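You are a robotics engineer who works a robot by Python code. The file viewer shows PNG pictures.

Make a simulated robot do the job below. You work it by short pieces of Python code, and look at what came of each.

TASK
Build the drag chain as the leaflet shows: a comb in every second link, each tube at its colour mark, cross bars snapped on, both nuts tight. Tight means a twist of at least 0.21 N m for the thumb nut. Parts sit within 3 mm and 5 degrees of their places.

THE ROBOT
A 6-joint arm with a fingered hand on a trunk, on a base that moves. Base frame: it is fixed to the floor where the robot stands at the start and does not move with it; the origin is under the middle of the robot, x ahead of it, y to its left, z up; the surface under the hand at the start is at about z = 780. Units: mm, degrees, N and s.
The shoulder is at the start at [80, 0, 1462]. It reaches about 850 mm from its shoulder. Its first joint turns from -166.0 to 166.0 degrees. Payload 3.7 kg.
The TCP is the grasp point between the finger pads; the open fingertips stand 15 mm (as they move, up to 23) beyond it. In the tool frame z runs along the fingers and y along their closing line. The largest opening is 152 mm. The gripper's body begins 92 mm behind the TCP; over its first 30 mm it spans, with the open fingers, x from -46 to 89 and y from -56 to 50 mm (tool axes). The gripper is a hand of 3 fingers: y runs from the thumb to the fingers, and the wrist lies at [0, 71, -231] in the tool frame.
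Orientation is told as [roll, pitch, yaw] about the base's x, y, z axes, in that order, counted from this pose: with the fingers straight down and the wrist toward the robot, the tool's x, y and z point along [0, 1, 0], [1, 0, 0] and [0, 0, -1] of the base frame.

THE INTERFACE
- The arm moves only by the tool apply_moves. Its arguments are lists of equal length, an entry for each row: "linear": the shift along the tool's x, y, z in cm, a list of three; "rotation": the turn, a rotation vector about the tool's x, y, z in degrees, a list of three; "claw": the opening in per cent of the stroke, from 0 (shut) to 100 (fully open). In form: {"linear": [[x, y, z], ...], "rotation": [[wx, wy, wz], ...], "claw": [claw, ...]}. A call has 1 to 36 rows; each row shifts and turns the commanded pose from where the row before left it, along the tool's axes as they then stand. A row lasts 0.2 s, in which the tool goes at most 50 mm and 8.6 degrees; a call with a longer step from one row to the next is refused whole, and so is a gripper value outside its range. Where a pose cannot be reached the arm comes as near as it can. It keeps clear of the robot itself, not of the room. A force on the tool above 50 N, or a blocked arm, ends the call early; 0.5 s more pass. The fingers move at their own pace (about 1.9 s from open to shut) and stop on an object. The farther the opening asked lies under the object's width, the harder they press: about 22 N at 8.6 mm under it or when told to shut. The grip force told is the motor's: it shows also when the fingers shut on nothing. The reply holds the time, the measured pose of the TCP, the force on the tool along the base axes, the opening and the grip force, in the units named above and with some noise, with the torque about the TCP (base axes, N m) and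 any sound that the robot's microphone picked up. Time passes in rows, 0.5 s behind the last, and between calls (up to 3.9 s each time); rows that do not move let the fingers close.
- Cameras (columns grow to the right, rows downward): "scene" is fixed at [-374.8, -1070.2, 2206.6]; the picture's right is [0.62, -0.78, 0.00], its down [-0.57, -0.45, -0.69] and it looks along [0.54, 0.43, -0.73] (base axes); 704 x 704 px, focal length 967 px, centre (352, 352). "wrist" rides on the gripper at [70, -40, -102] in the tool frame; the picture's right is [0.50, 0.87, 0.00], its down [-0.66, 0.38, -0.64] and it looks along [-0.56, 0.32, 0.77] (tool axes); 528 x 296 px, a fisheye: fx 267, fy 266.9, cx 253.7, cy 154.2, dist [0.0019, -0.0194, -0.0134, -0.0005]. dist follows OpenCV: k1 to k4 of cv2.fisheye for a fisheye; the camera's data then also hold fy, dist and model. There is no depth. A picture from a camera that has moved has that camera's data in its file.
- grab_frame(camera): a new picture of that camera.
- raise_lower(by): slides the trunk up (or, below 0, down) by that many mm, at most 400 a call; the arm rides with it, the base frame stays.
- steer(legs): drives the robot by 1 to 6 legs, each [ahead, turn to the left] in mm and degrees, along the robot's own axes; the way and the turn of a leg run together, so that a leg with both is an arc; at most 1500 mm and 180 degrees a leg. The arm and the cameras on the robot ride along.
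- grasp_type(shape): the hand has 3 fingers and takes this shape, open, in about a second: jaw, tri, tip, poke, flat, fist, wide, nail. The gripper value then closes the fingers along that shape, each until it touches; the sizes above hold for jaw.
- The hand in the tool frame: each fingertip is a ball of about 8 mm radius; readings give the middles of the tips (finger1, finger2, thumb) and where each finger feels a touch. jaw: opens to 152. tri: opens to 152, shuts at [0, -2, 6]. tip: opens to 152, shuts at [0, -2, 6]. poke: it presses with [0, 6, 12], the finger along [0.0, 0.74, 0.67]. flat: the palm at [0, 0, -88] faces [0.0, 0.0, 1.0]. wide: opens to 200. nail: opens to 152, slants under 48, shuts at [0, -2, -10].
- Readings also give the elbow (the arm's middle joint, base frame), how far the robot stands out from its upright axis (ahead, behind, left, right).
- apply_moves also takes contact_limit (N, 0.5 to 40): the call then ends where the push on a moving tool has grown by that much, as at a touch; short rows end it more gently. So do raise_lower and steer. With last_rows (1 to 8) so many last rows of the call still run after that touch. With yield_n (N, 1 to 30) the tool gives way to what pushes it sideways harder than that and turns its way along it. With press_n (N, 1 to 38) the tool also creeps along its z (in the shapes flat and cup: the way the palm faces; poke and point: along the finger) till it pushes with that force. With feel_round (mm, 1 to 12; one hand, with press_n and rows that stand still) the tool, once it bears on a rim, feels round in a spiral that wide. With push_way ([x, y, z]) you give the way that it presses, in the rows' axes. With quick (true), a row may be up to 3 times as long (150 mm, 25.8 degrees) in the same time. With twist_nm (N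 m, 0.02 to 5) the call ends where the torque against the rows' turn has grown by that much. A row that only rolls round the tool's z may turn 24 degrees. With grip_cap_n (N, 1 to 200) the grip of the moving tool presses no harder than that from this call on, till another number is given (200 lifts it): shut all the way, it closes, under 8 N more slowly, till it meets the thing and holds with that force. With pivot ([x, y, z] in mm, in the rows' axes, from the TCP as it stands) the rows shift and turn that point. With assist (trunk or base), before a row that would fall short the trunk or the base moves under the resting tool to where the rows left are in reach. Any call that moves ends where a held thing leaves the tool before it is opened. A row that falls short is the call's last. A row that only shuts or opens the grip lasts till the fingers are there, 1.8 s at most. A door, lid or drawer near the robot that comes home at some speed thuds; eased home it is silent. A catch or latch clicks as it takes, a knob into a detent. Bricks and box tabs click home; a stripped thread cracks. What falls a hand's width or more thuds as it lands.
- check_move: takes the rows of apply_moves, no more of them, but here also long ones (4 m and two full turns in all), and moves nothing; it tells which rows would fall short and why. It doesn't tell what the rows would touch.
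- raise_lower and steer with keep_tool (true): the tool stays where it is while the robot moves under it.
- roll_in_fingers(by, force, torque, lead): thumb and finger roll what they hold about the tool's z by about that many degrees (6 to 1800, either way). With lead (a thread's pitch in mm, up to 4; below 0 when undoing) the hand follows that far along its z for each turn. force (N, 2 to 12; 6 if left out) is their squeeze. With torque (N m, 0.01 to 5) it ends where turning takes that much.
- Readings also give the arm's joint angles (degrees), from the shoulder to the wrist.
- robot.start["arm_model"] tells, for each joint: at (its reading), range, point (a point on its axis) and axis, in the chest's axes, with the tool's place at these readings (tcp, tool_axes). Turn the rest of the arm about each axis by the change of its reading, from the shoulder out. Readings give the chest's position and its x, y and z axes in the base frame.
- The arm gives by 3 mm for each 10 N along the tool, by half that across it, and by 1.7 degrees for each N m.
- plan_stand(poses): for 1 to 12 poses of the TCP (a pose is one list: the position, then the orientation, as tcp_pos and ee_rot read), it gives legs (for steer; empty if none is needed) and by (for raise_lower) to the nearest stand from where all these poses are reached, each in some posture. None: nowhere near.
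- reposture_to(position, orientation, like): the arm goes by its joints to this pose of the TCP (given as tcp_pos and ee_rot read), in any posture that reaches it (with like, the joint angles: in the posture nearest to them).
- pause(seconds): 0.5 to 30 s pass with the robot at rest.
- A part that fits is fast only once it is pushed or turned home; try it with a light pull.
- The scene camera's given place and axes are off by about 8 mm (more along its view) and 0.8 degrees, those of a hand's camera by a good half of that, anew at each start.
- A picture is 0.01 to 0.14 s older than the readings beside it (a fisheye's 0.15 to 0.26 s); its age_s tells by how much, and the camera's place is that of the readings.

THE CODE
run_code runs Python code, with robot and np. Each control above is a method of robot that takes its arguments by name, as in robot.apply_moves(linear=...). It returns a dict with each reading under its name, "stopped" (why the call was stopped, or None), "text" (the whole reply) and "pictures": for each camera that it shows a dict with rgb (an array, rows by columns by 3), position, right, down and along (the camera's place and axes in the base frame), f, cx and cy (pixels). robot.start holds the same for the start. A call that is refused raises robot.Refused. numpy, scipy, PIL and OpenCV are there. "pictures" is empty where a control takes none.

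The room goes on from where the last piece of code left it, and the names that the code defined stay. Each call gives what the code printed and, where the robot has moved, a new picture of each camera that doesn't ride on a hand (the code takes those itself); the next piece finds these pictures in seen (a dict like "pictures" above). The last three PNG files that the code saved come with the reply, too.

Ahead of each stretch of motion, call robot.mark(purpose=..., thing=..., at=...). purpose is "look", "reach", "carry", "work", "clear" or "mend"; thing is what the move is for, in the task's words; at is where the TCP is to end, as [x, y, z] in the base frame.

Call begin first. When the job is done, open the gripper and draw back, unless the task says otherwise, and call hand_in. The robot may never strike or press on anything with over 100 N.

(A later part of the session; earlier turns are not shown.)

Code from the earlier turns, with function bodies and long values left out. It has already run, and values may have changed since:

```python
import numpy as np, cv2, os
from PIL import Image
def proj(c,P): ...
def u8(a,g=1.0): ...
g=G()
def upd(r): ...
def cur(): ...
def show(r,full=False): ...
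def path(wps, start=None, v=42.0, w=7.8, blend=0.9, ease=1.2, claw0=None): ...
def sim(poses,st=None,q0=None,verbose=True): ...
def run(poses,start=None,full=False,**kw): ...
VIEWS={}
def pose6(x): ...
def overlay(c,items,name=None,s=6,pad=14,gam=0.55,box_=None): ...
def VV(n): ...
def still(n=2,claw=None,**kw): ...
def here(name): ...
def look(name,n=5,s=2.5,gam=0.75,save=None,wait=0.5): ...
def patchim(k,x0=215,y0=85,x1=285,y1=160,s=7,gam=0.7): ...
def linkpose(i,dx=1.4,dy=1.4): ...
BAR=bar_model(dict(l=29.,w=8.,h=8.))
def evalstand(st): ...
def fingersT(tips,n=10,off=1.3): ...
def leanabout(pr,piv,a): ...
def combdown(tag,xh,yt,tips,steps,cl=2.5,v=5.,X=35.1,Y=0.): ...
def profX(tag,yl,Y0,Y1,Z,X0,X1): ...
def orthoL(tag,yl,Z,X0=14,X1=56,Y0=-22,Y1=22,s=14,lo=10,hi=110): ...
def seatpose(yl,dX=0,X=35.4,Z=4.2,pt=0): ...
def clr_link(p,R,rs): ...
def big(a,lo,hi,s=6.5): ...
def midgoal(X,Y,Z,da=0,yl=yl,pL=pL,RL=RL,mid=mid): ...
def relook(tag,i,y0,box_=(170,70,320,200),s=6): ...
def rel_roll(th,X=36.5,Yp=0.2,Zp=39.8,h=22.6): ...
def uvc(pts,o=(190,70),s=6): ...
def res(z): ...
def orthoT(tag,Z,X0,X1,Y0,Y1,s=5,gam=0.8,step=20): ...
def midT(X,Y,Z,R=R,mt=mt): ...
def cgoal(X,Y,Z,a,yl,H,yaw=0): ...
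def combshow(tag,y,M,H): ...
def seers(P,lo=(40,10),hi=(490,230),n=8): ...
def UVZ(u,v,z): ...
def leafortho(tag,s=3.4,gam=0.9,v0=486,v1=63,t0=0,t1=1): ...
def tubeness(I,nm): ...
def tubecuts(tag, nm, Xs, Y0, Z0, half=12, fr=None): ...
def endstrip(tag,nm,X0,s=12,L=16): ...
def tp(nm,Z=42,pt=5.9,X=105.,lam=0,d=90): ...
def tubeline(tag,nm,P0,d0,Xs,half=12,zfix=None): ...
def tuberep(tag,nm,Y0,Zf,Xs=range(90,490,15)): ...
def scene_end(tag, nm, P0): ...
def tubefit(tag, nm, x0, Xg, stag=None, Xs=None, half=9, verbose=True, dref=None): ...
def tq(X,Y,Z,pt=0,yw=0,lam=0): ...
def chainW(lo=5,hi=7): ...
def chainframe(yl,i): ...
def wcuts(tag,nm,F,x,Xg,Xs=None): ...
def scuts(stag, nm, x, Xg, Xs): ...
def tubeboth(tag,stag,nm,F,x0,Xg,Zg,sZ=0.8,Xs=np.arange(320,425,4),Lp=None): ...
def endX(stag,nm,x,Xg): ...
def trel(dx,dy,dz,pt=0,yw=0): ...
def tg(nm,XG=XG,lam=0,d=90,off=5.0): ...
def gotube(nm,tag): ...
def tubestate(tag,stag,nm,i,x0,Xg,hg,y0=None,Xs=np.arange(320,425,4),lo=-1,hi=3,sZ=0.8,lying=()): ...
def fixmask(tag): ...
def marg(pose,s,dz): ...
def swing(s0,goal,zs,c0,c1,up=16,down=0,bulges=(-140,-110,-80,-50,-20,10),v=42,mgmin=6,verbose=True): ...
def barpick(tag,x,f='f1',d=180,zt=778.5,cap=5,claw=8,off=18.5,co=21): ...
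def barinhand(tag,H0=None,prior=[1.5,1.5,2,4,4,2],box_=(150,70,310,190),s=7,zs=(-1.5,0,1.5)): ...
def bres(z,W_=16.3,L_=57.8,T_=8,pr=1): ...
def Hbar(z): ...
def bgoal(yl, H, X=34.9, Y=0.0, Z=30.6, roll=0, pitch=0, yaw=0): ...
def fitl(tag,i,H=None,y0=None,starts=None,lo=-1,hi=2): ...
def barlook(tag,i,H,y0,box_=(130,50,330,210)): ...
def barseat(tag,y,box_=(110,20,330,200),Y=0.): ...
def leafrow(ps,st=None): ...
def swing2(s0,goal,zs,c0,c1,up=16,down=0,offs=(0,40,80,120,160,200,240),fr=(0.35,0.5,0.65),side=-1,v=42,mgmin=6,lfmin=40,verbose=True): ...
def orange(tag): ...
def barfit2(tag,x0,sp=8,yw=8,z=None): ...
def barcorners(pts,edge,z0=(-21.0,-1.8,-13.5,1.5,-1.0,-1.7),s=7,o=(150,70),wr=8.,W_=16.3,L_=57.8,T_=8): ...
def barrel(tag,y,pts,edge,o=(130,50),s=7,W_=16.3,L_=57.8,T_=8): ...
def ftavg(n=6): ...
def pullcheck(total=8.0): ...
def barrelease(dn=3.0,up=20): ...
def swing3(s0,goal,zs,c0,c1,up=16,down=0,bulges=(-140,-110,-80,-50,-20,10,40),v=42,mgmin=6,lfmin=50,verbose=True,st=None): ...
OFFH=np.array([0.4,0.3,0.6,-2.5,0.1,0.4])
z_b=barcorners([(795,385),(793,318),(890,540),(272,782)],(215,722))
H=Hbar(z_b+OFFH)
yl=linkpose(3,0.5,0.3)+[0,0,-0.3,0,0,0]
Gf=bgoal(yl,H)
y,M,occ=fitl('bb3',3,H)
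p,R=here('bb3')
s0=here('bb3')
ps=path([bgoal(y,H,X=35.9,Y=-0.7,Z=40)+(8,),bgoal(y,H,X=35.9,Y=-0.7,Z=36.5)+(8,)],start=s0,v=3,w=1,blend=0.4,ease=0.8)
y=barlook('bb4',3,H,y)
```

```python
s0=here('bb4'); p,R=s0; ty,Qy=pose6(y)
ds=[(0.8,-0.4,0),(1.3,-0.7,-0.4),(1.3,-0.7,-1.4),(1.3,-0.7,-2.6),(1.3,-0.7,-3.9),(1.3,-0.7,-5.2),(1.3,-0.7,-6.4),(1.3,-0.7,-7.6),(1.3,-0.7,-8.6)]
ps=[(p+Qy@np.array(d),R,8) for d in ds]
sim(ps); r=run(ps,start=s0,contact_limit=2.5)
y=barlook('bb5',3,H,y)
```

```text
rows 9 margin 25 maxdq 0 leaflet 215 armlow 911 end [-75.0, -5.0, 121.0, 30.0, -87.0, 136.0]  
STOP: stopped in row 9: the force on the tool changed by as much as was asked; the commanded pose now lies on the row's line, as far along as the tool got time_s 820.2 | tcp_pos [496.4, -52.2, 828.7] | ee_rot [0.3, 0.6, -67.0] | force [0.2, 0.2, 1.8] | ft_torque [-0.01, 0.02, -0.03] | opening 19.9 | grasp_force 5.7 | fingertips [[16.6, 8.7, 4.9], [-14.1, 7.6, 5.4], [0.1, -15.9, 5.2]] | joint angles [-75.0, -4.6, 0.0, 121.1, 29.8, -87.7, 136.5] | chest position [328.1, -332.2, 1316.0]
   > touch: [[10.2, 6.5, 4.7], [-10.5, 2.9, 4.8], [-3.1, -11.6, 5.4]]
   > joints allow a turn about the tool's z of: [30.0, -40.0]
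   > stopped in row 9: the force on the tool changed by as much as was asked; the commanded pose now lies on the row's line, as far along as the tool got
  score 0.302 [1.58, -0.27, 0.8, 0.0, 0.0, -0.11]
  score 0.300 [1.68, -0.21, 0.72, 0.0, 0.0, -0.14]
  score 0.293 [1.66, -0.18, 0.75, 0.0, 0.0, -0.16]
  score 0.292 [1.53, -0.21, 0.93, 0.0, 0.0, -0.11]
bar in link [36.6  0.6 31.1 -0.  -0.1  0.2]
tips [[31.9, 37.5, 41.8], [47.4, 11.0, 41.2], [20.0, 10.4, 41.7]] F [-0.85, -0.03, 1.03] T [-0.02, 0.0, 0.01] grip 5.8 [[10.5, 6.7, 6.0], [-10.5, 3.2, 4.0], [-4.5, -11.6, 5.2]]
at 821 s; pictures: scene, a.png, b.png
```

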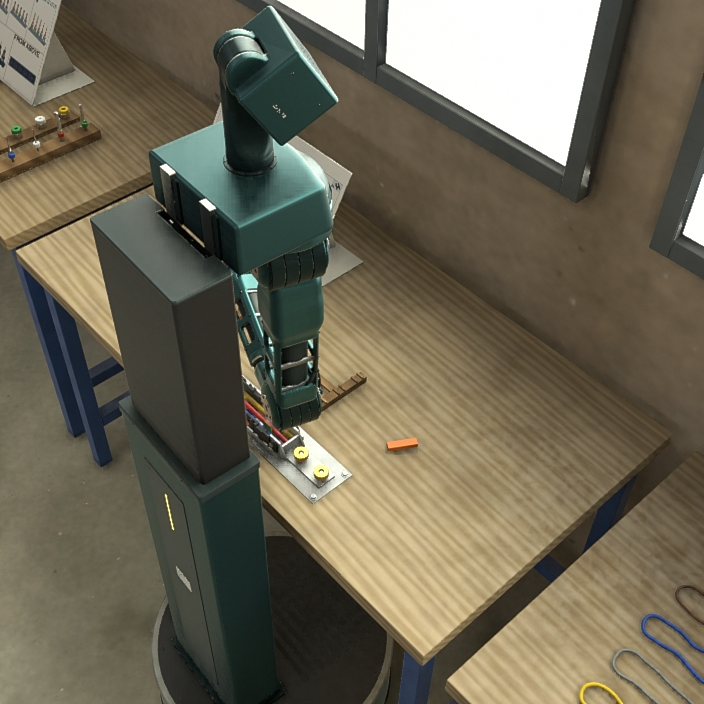

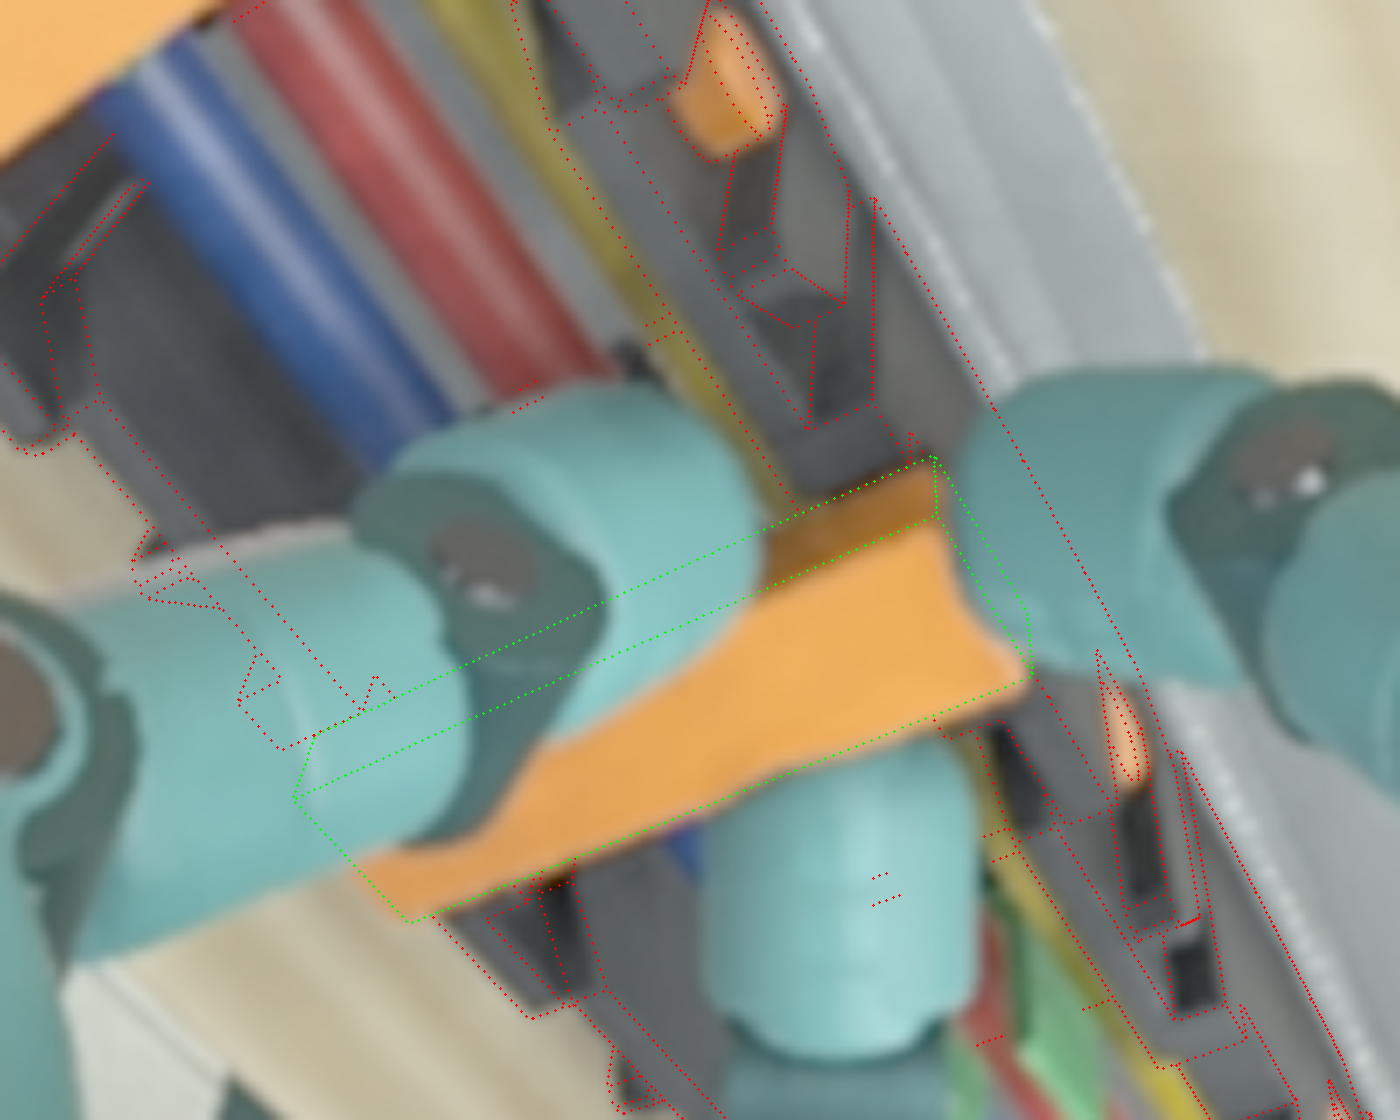

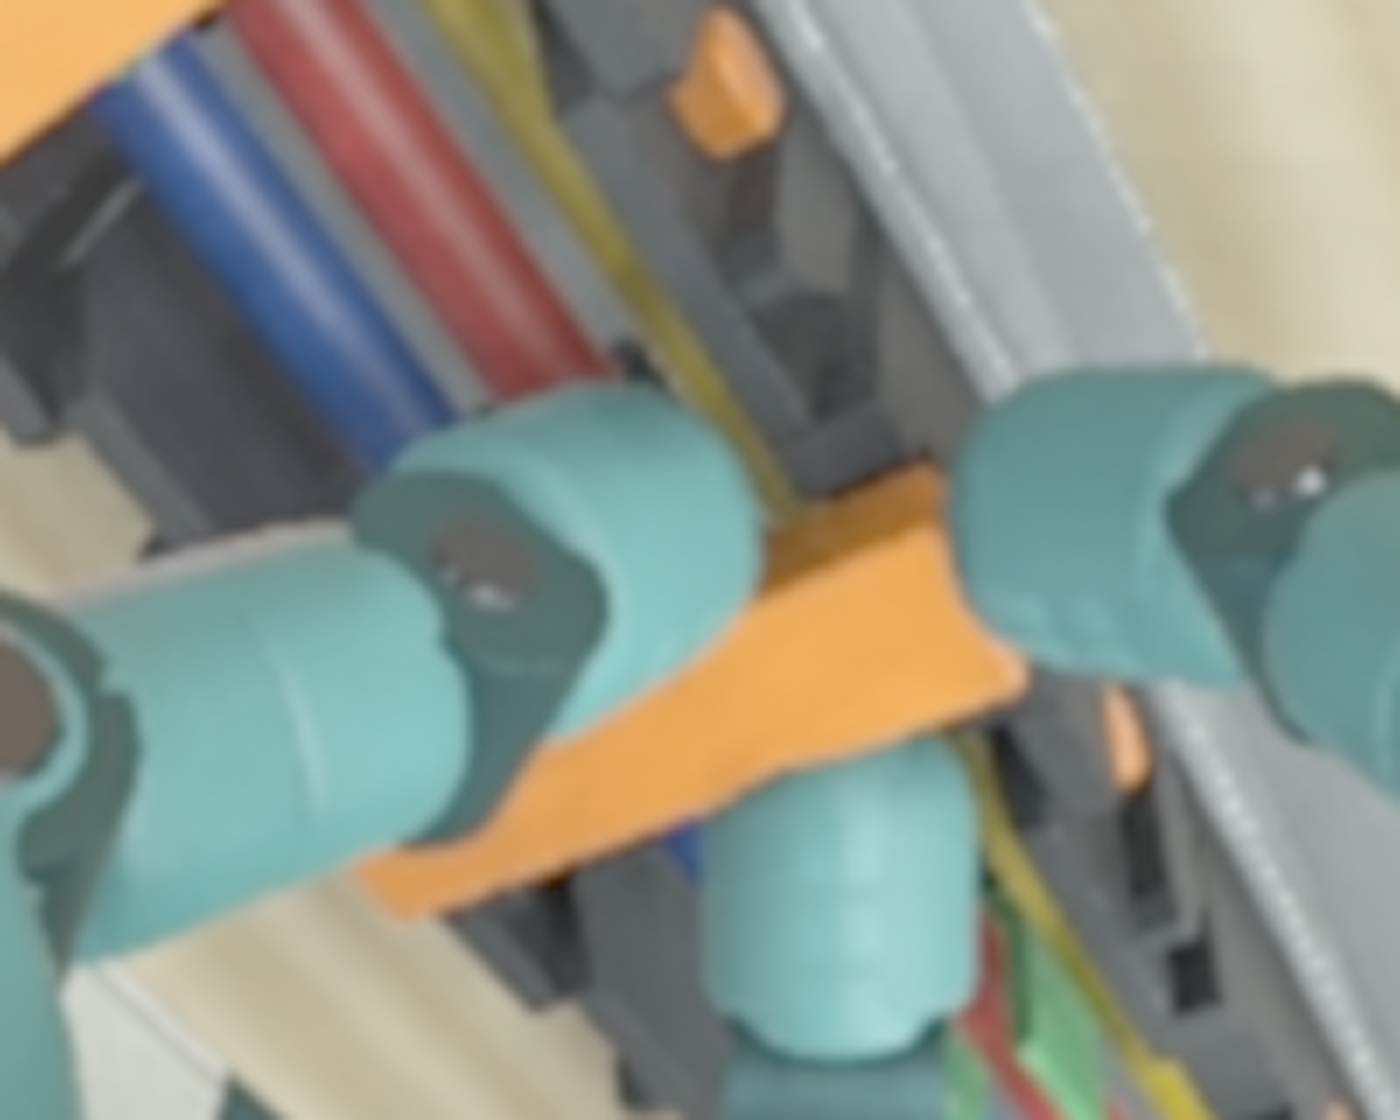

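```python
s0=here('bb5'); p,R=s0; ty,Qy=pose6(y)
ds=[(-0.5,-0.2,0.6),(-1.1,-0.4,0.6),(-1.2,-0.4,0),(-1.2,-0.4,-1.0),(-1.2,-0.4,-2.0),(-1.2,-0.4,-3.0),(-1.2,-0.4,-4.0)]
ps=[(p+Qy@np.array(d),R,8) for d in ds]
sim(ps); r=run(ps,start=s0,contact_limit=2.8)
y=barlook('bb6',3,H,y)
```

```text
rows 7 margin 25 maxdq 0 leaflet 215 armlow 911 end [-75.0, -5.0, 121.0, 30.0, -87.0, 136.0]  
STOP: stopped in row 6: the force on the tool changed by as much as was asked; the commanded pose now lies on the row's line, as far along as the tool got time_s 822.4 | tcp_pos [495.2, -50.8, 828.6] | ee_rot [0.3, 0.6, -67.0] | force [-0.7, 0.7, 0.4] | ft_torque [0.0, 0.04, -0.02] | opening 20.0 | grasp_force 5.9 | fingertips [[16.6, 8.7, 4.9], [-14.1, 7.6, 5.4], [0.1, -15.9, 5.2]] | joint angles [-75.0, -4.5, 0.0, 120.9, 29.8, -87.7, 136.5] | chest position [328.0, -332.3, 1316.0]
   > touch: [[8.9, 6.7, 5.3], [-10.5, 3.2, 5.9], [-2.7, -11.8, 4.8]]
   > joints allow a turn about the tool's z of: [30.0, -40.0]
   > stopped in row 6: the force on the tool changed by as much as was asked; the commanded pose now lies on the row's line, as far along as the tool got
  score 0.266 [-2.06, 0.09, -1.16, 0.0, 0.0, 0.03]
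  score 0.266 [-2.04, 0.12, -1.13, 0.0, 0.0, 0.04]
  score 0.266 [-2.47, 0.51, -0.79, 0.0, 0.0, -0.12]
  score 0.263 [-2.42, 0.45, -0.82, 0.0, 0.0, -0.05]
bar in link [35.9  0.7 31.2  0.   0.   0.1]
tips [[31.3, 37.6, 41.9], [46.7, 11.1, 41.2], [19.3, 10.5, 41.8]] F [-0.23, -0.1, 0.78] T [0.0, 0.04, 0.0] grip 5.8 [[10.8, 6.1, 5.6], [-10.7, 3.5, 4.8], [-2.9, -10.9, 4.9]]
at 823 s; pictures: scene, a.png, b.png
```

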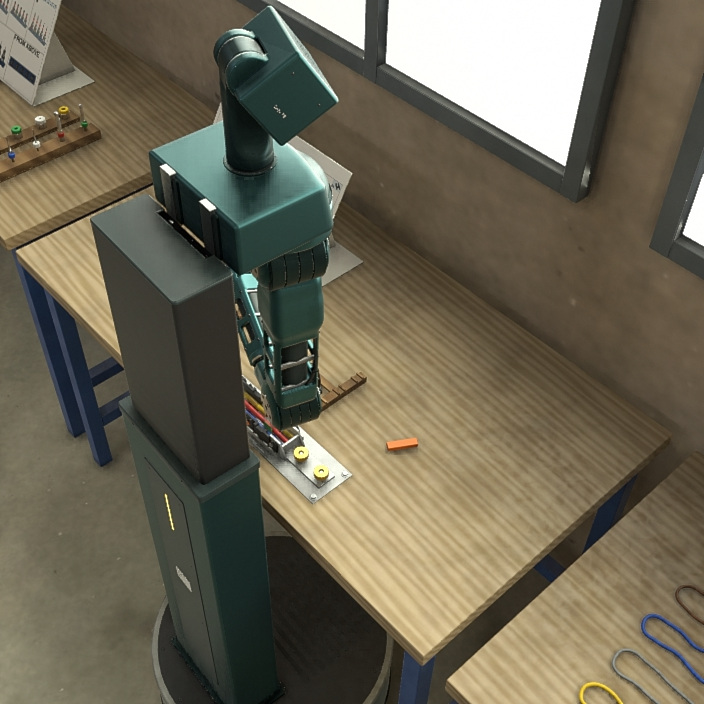

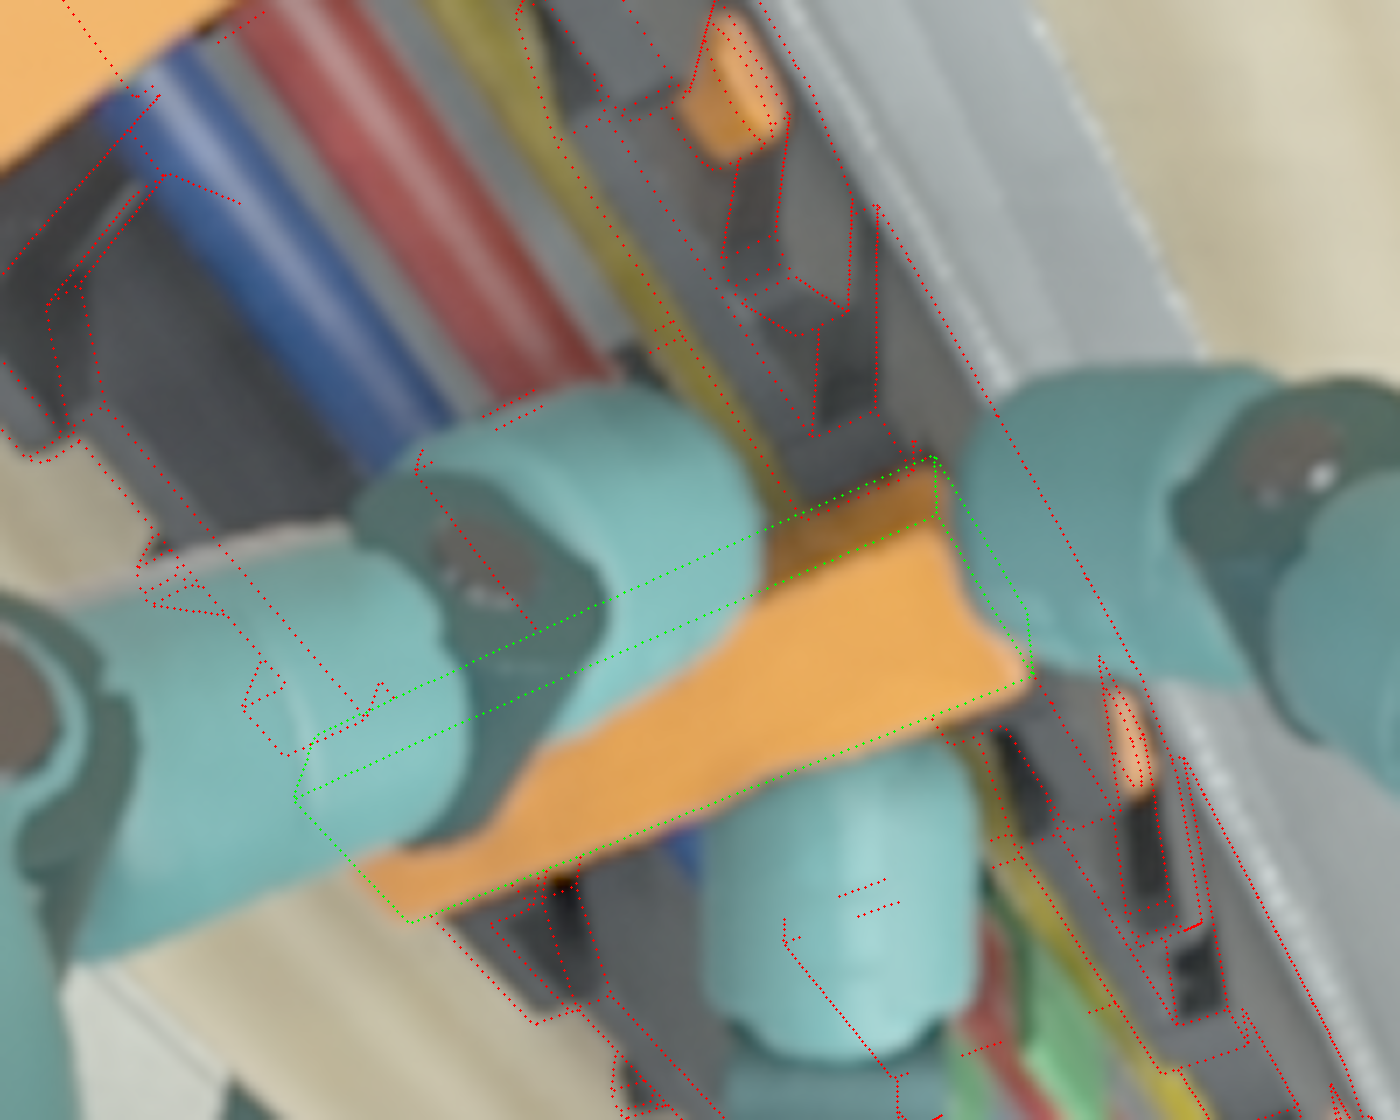

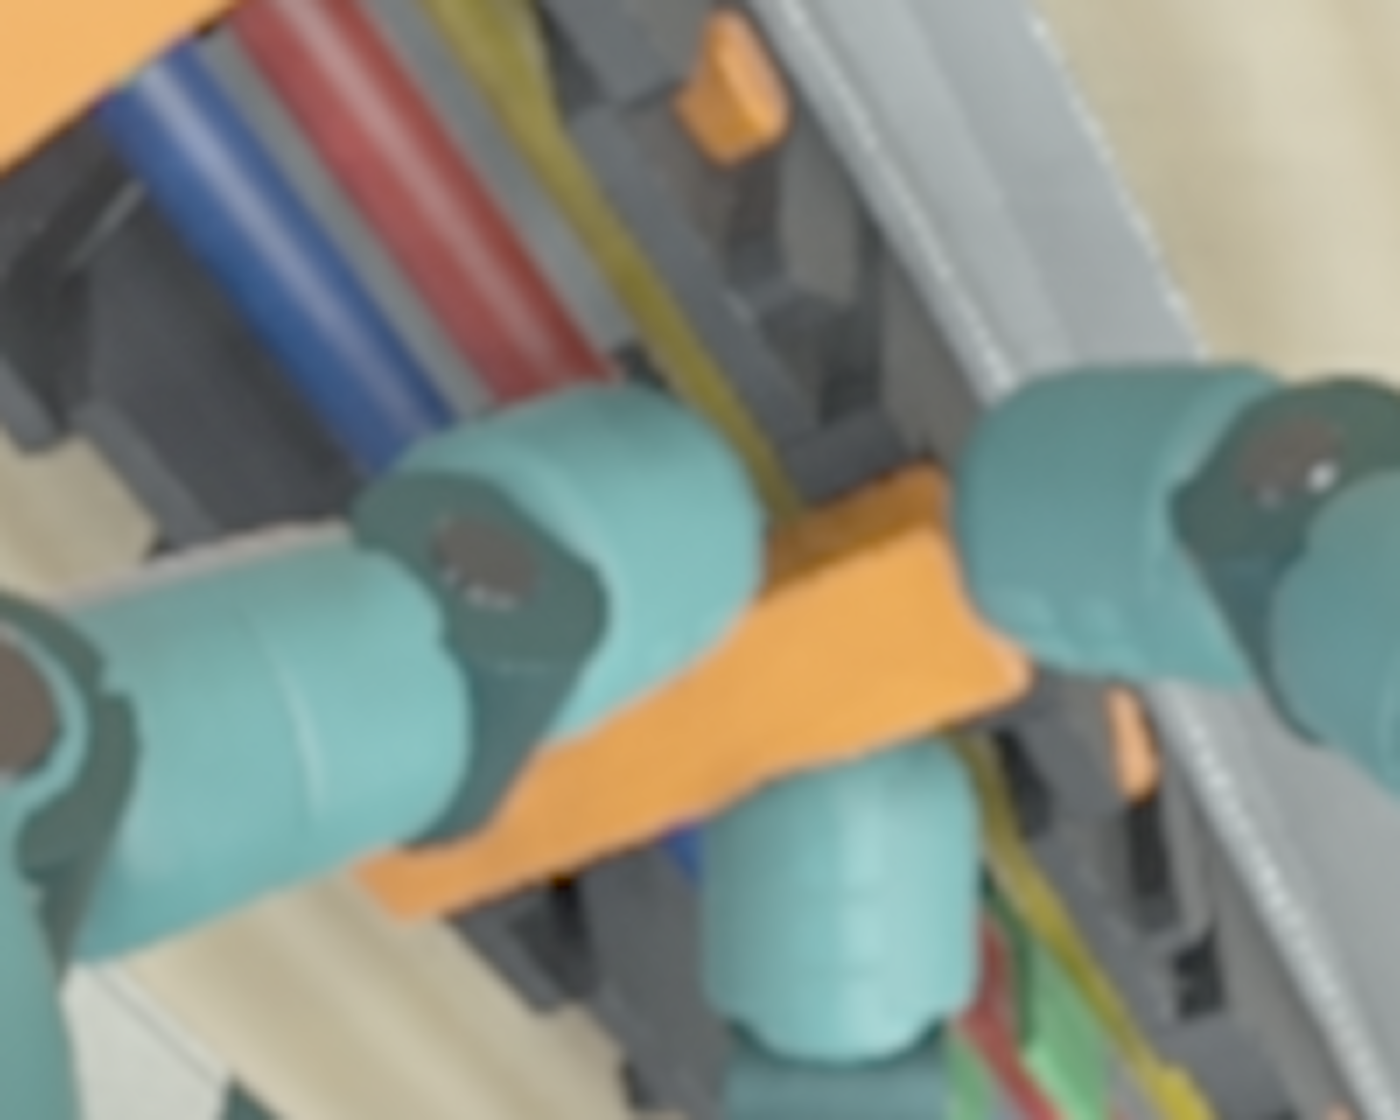

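```python
c=look('bb7',n=10,wait=0); y,M,occ=fitl('bb7',3,H)
barrel('bb7',y,[(935,528),(1030,680),(405,918)],(352,872))
y7,_,_=fitl('bd7',2,None); barrel('bd7',y7,[(910,527),(1007,675),(385,922)],(325,868))
def og(tag,y_,Z=35.5,s=14,X=(14,56),Y=(14,40)):
    ty,Qy=pose6(y_); xs=np.arange(X[0],X[1],1/s); ys=np.arange(Y[1],Y[0],-1/s)
    P=ty+np.stack(np.broadcast_arrays(xs[None,:],ys[:,None],Z),-1)@Qy.T; uv=proj(VV(tag),P).astype(np.float32)
    im=u8(cv2.remap(VIEWS[tag]['rgb'].astype(np.float32),uv[...,0],uv[...,1],cv2.INTER_CUBIC),0.5).copy()
    for x_ in (26.1,43.7): im[::6,int((x_-X[0])*s)]=(255,0,0)
    return im
y8,_,_=fitl('bd8',2,None); y10,_,_=fitl('bd10',2,None)
L=[('bd7',y7),('bd8',y8),('bd10',y10),('bb7',y)]
top=[og(t,y_,s=9) for t,y_ in L]; bot=[og(t,y_,s=9,Y=(-42,-16)) for t,y_ in L]
Image.fromarray(np.concatenate([np.concatenate(top,1),np.concatenate(bot,1)],0)).save('a.png')
ims=[patchim(k,228,95,298,175,7,0.5) for k in ['bd7','bd8','bb7']]
Image.fromarray(np.concatenate(ims,1)).save('b.png')
```

```text
score 0.274 [-0.16, -1.28, -0.65, 0.0, 0.0, 0.03]
  score 0.273 [-0.52, -0.55, -0.16, 0.0, 0.0, -0.2]
  score 0.273 [0.15, -1.4, -0.84, 0.0, 0.0, 0.03]
  score 0.273 [-0.19, -1.25, -0.66, 0.0, 0.0, 0.0]
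bar in link [36.1  0.6 31.   0.   0.   0.2]
bb7 [35.9  0.4 31.2 -0.5 -0.7] res [-0.1 -0.9 -0.1  0.9 -0.3  0.5 -0.6] corners [[28.1, 29.3, 39.5], [44.4, 29.1, 39.5], [43.7, -28.7, 39.0]]
  score 0.315 [-0.74, -0.94, 0.39, 0.0, 0.0, 0.08]
  score 0.315 [-0.69, -0.95, 0.36, 0.0, 0.0, 0.1]
  score 0.314 [-0.65, -0.98, 0.31, 0.0, 0.0, 0.1]
  score 0.313 [-0.66, -0.93, 0.43, 0.0, 0.0, 0.08]
bd7 [34.8 -0.8 33.3  1.  -0.6] res [-0.  -0.7 -0.2  0.7 -0.   0.3 -0.4] corners [[26.9, 28.3, 40.8], [43.2, 28.1, 40.8], [42.6, -29.6, 41.8]]
  score 0.306 [-0.79, -1.78, -0.43, 0.0, 0.0, 0.1]
  score 0.306 [-0.79, -1.76, -0.4, 0.0, 0.0, 0.1]
  score 0.304 [-0.87, -1.73, -0.13, 0.0, 0.0, 0.1]
  score 0.303 [-0.59, -1.82, -0.46, 0.0, 0.0, 0.1]
  score 0.303 [0.22, -0.36, 0.3, 0.0, 0.0, 0.1]
  score 0.303 [0.14, -0.3, 0.53, 0.0, 0.0, 0.11]
  score 0.302 [0.23, -0.36, 0.31, 0.0, 0.0, 0.1]
  score 0.302 [0.23, -0.37, 0.28, 0.0, 0.0, 0.1]
at 823 s; pictures: a.png, b.png
```

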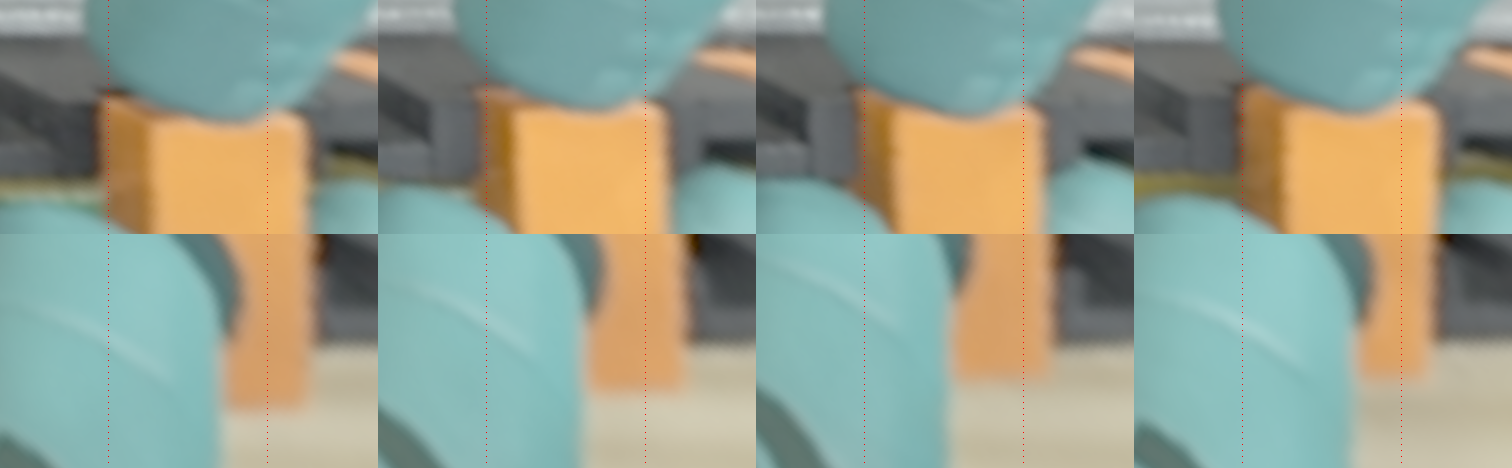

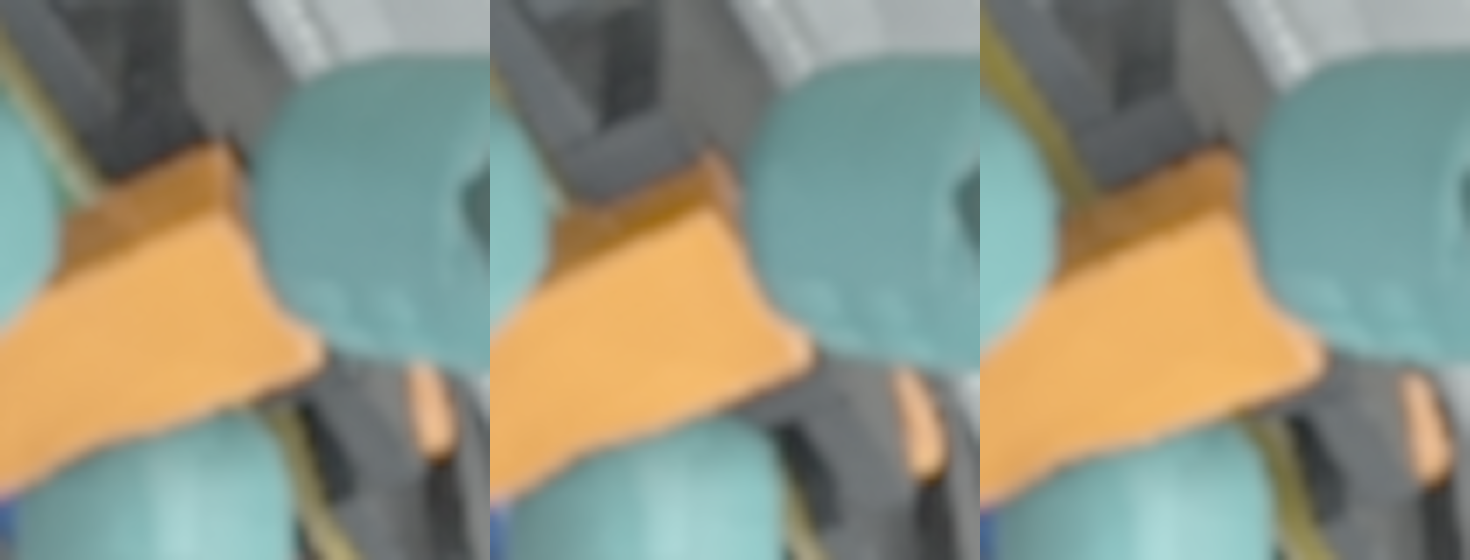

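```python
def lum(tag,x0,y0,x1,y1,s=16,gam=0.45):
    im=VIEWS[tag]['rgb'].astype(np.float32)[y0:y1,x0:x1]; gy=im@np.array([0.3,0.59,0.11],np.float32)
    gy=cv2.resize(gy,None,fx=s,fy=s,interpolation=cv2.INTER_CUBIC); gy=np.clip((gy-15)/110,0,1)**0.7*255
    return np.repeat(gy[...,None],3,2).astype(np.uint8)
ks=['bd7','bb5','bb7']
top=[lum(k,238,103,268,131) for k in ks]; bot=[lum(k,256,140,286,168) for k in ks]
Image.fromarray(np.concatenate([np.concatenate(top,1),np.concatenate(bot,1)],0)).save('a.png')
y5b,_,_=fitl('bb5',3,H); y4b,_,_=fitl('bb4',3,H)
L=[('bb4',y4b),('bb5',y5b),('bb7',y)]
top=[og(t,y_,s=11) for t,y_ in L]; bot=[og(t,y_,s=11,Y=(-42,-16)) for t,y_ in L]
Image.fromarray(np.concatenate([np.concatenate(top,1),np.concatenate(bot,1)],0)).save('b.png')
```

```text
score 0.303 [2.14, -1.49, 0.4, 0.0, 0.0, 0.02]
  score 0.299 [2.21, -1.45, 0.26, 0.0, 0.0, -0.03]
  score 0.299 [2.18, -1.44, 0.24, 0.0, 0.0, -0.04]
  score 0.295 [2.22, -1.56, 0.34, 0.0, 0.0, 0.02]
bar in link [36.5  0.6 31.  -0.  -0.1  0.2]
  score 0.319 [0.49, -1.15, -0.55, 0.0, 0.0, 0.05]
  score 0.319 [0.44, -1.14, -0.55, 0.0, 0.0, 0.05]
  score 0.317 [0.47, -1.22, -0.4, 0.0, 0.0, 0.11]
  score 0.317 [0.52, -1.23, -0.42, 0.0, 0.0, 0.11]
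bar in link [34.6  0.9 36.5  0.1  0.1  0.2]
at 823 s; pictures: a.png, b.png
```

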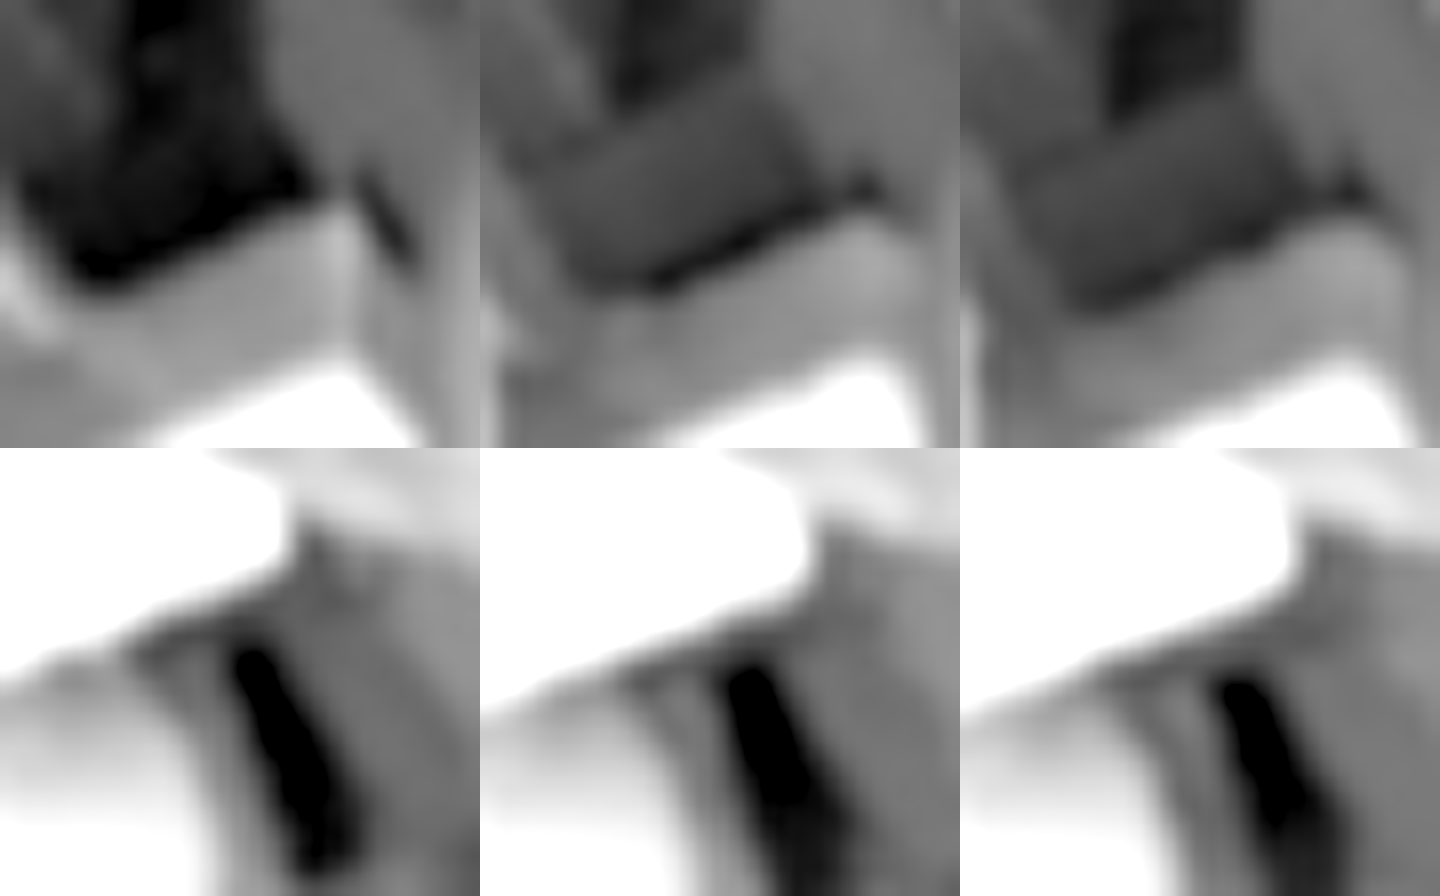

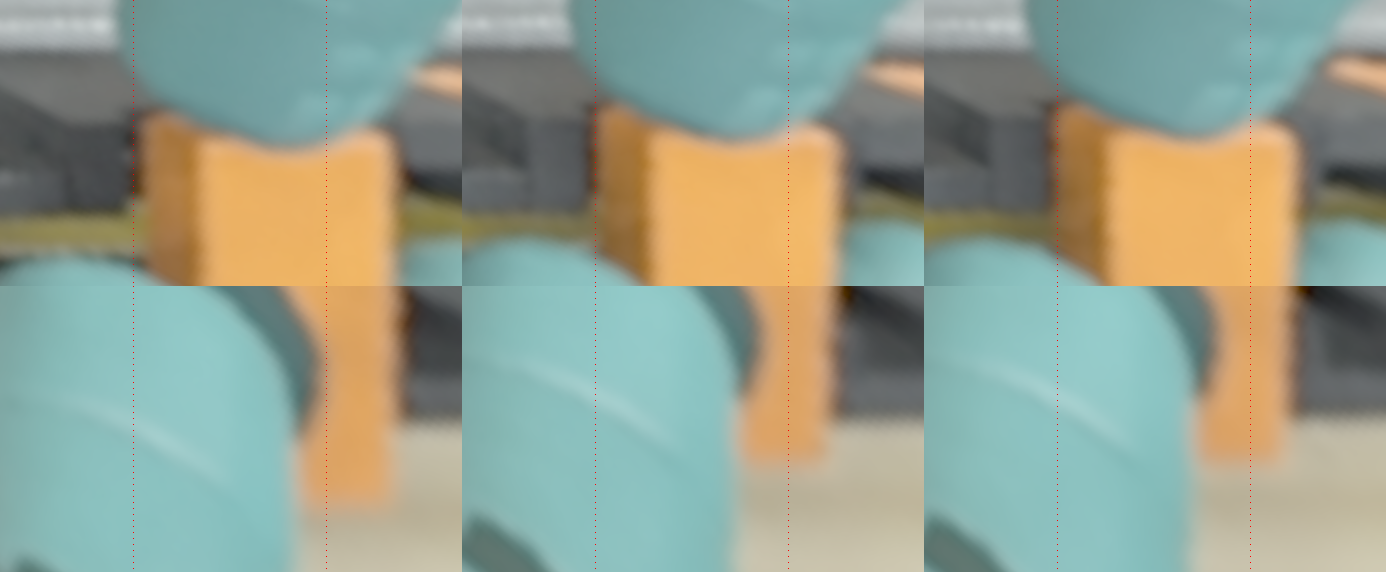

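```python
p,R=cur()
robot.mark(purpose='work',thing='cross bar',at=(p+[0,0,-3]).round(1).tolist())
r=show(still(6,press_n=11,grip_cap_n=8))
y=barlook('bb8',3,None,y)
```

```text
STOP: None time_s 824.6 | tcp_pos [495.6, -51.2, 826.8] | ee_rot [0.4, 0.9, -67.0] | force [-0.5, -1.7, 10.0] | ft_torque [-0.05, 0.04, -0.02] | opening 20.2 | grasp_force 7.9 | fingertips [[16.0, 8.8, 4.5], [-14.1, 7.6, 5.4], [-0.1, -14.6, 4.6]] | joint angles [-75.1, -4.6, 0.0, 120.5, 29.8, -87.0, 136.1] | chest position [327.2, -332.6, 1315.5]
   > mean force: [-0.38, -1.32, 8.98]
   > touch: [[9.6, 6.1, 5.6], [-10.9, 3.0, 5.0], [-3.0, -10.5, 4.9]]
   > joints allow a turn about the tool's z of: [30.0, -50.0]
  score 0.266 [-0.31, 0.89, -0.39, 0.0, 0.0, -0.12]
  score 0.265 [-0.16, 0.65, -0.48, 0.0, 0.0, -0.02]
  score 0.262 [0.06, 0.54, -0.67, 0.0, 0.0, -0.01]
  score 0.262 [-0.03, 0.61, -0.59, 0.0, 0.0, -0.0]
tips [[31.6, 36.7, 39.9], [46.7, 10.7, 38.7], [20.5, 10.6, 40.0]] F [-0.34, -1.55, 9.66] T [0.02, 0.01, 0.0] grip 7.9 [[10.1, 6.1, 5.1], [-11.9, 3.3, 4.5], [-3.6, -9.6, 4.8]]
at 825 s; pictures: scene, a.png, b.png
```

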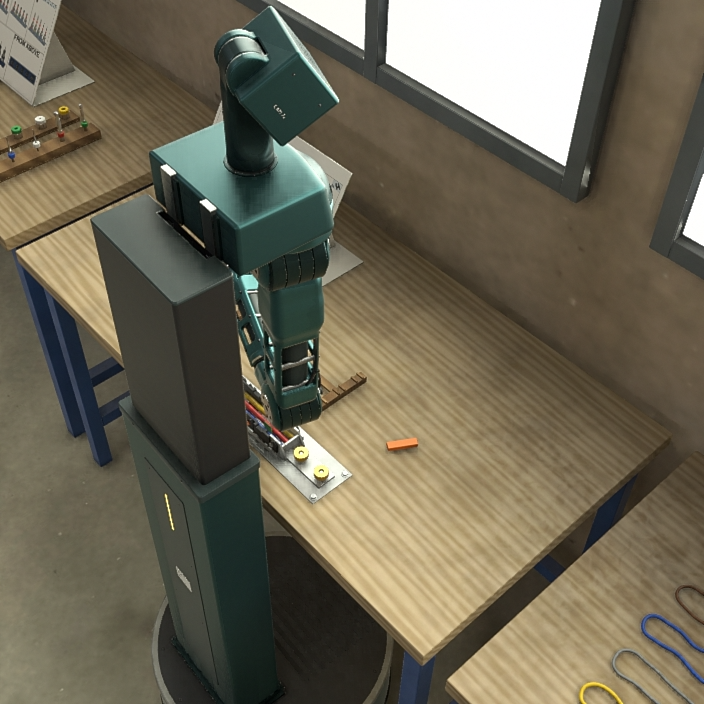

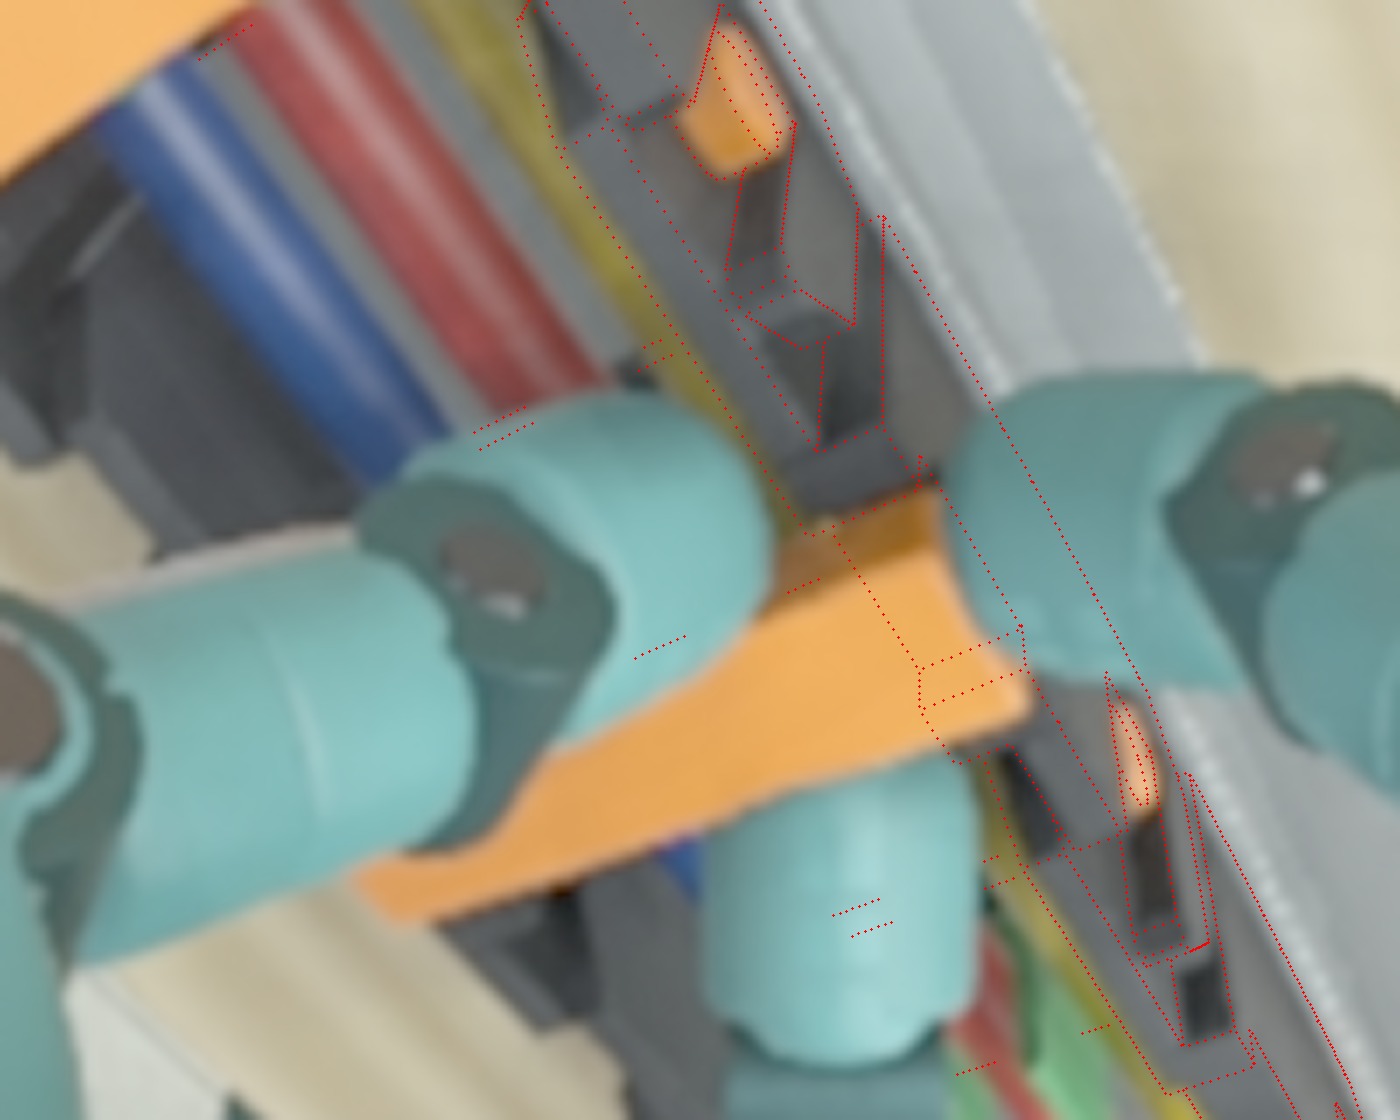

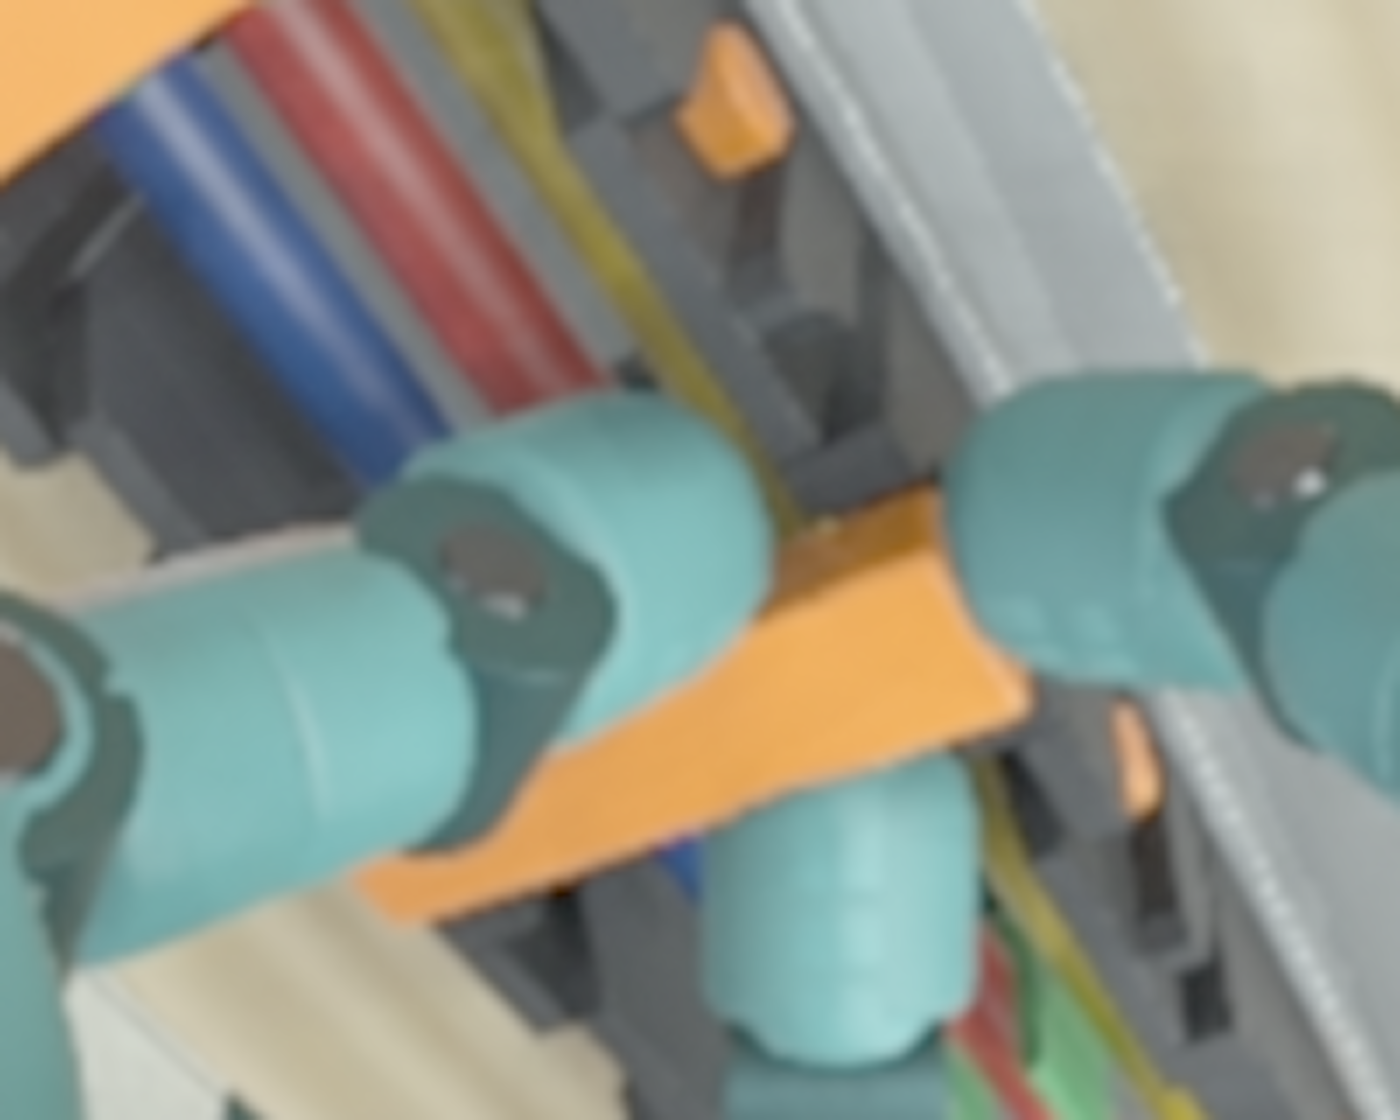

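```python
def ftavg(n=6,tag=None):
    F=[];T=[]
    for i in range(n):
        r=upd(robot.pause(seconds=0.5)); F.append(r['mean force']); T.append(r['ft_torque'])
    F=np.array(F,float);T=np.array(T,float); Fl=Qy.T@F.mean(0); Tl=Qy.T@T.mean(0)
    print('t',r['time_s'],'link F',np.round(Fl,2).tolist(),'T',np.round(Tl*1000,0).tolist(),'+-',np.round(T.std(0)/n**.5*1000).tolist())
    pt=Qy.T@(here(tag)[0]-ty); dz=35-pt[2]
    print('TCP',pt.round(1).tolist(),'load at X %.1f Y %.1f'%(pt[0]+(dz*Fl[0]-Tl[1]*1000)/Fl[2],pt[1]+(Tl[0]*1000+dz*Fl[1])/Fl[2]))
ty,Qy=pose6(y); ftavg(6,'bb8')
c=look('bb9',n=10,wait=0); y,M,occ=fitl('bb9',3,None)
L=[('bd10',y10),('bb7',fitl('bb7',3,H)[0]),('bb9',y)]
top=[og(t,y_,s=11) for t,y_ in L]; bot=[og(t,y_,s=11,Y=(-42,-16)) for t,y_ in L]
Image.fromarray(np.concatenate([np.concatenate(top,1),np.concatenate(bot,1)],0)).save('b.png')
```

```text
t 828.2 link F [1.62, 0.05, 9.46] T [-3.0, -22.0, 2.0] +- [7.0, 10.0, 7.0]
TCP [32.9, 18.5, 44.4] load at X 33.6 Y 18.1
  score 0.269 [-0.64, -0.05, -1.07, 0.0, 0.0, -0.16]
  score 0.262 [-0.43, -0.42, -1.19, 0.0, 0.0, -0.09]
  score 0.261 [-0.34, -0.56, -1.25, 0.0, 0.0, -0.0]
  score 0.261 [-0.02, -0.72, -1.45, 0.0, 0.0, 0.02]
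  score 0.274 [-0.16, -1.28, -0.65, 0.0, 0.0, 0.03]
  score 0.273 [-0.52, -0.55, -0.16, 0.0, 0.0, -0.2]
  score 0.273 [0.15, -1.4, -0.84, 0.0, 0.0, 0.03]
  score 0.273 [-0.19, -1.25, -0.66, 0.0, 0.0, 0.0]
bar in link [36.1  0.6 31.   0.   0.   0.2]
at 828 s; pictures: scene, b.png
```

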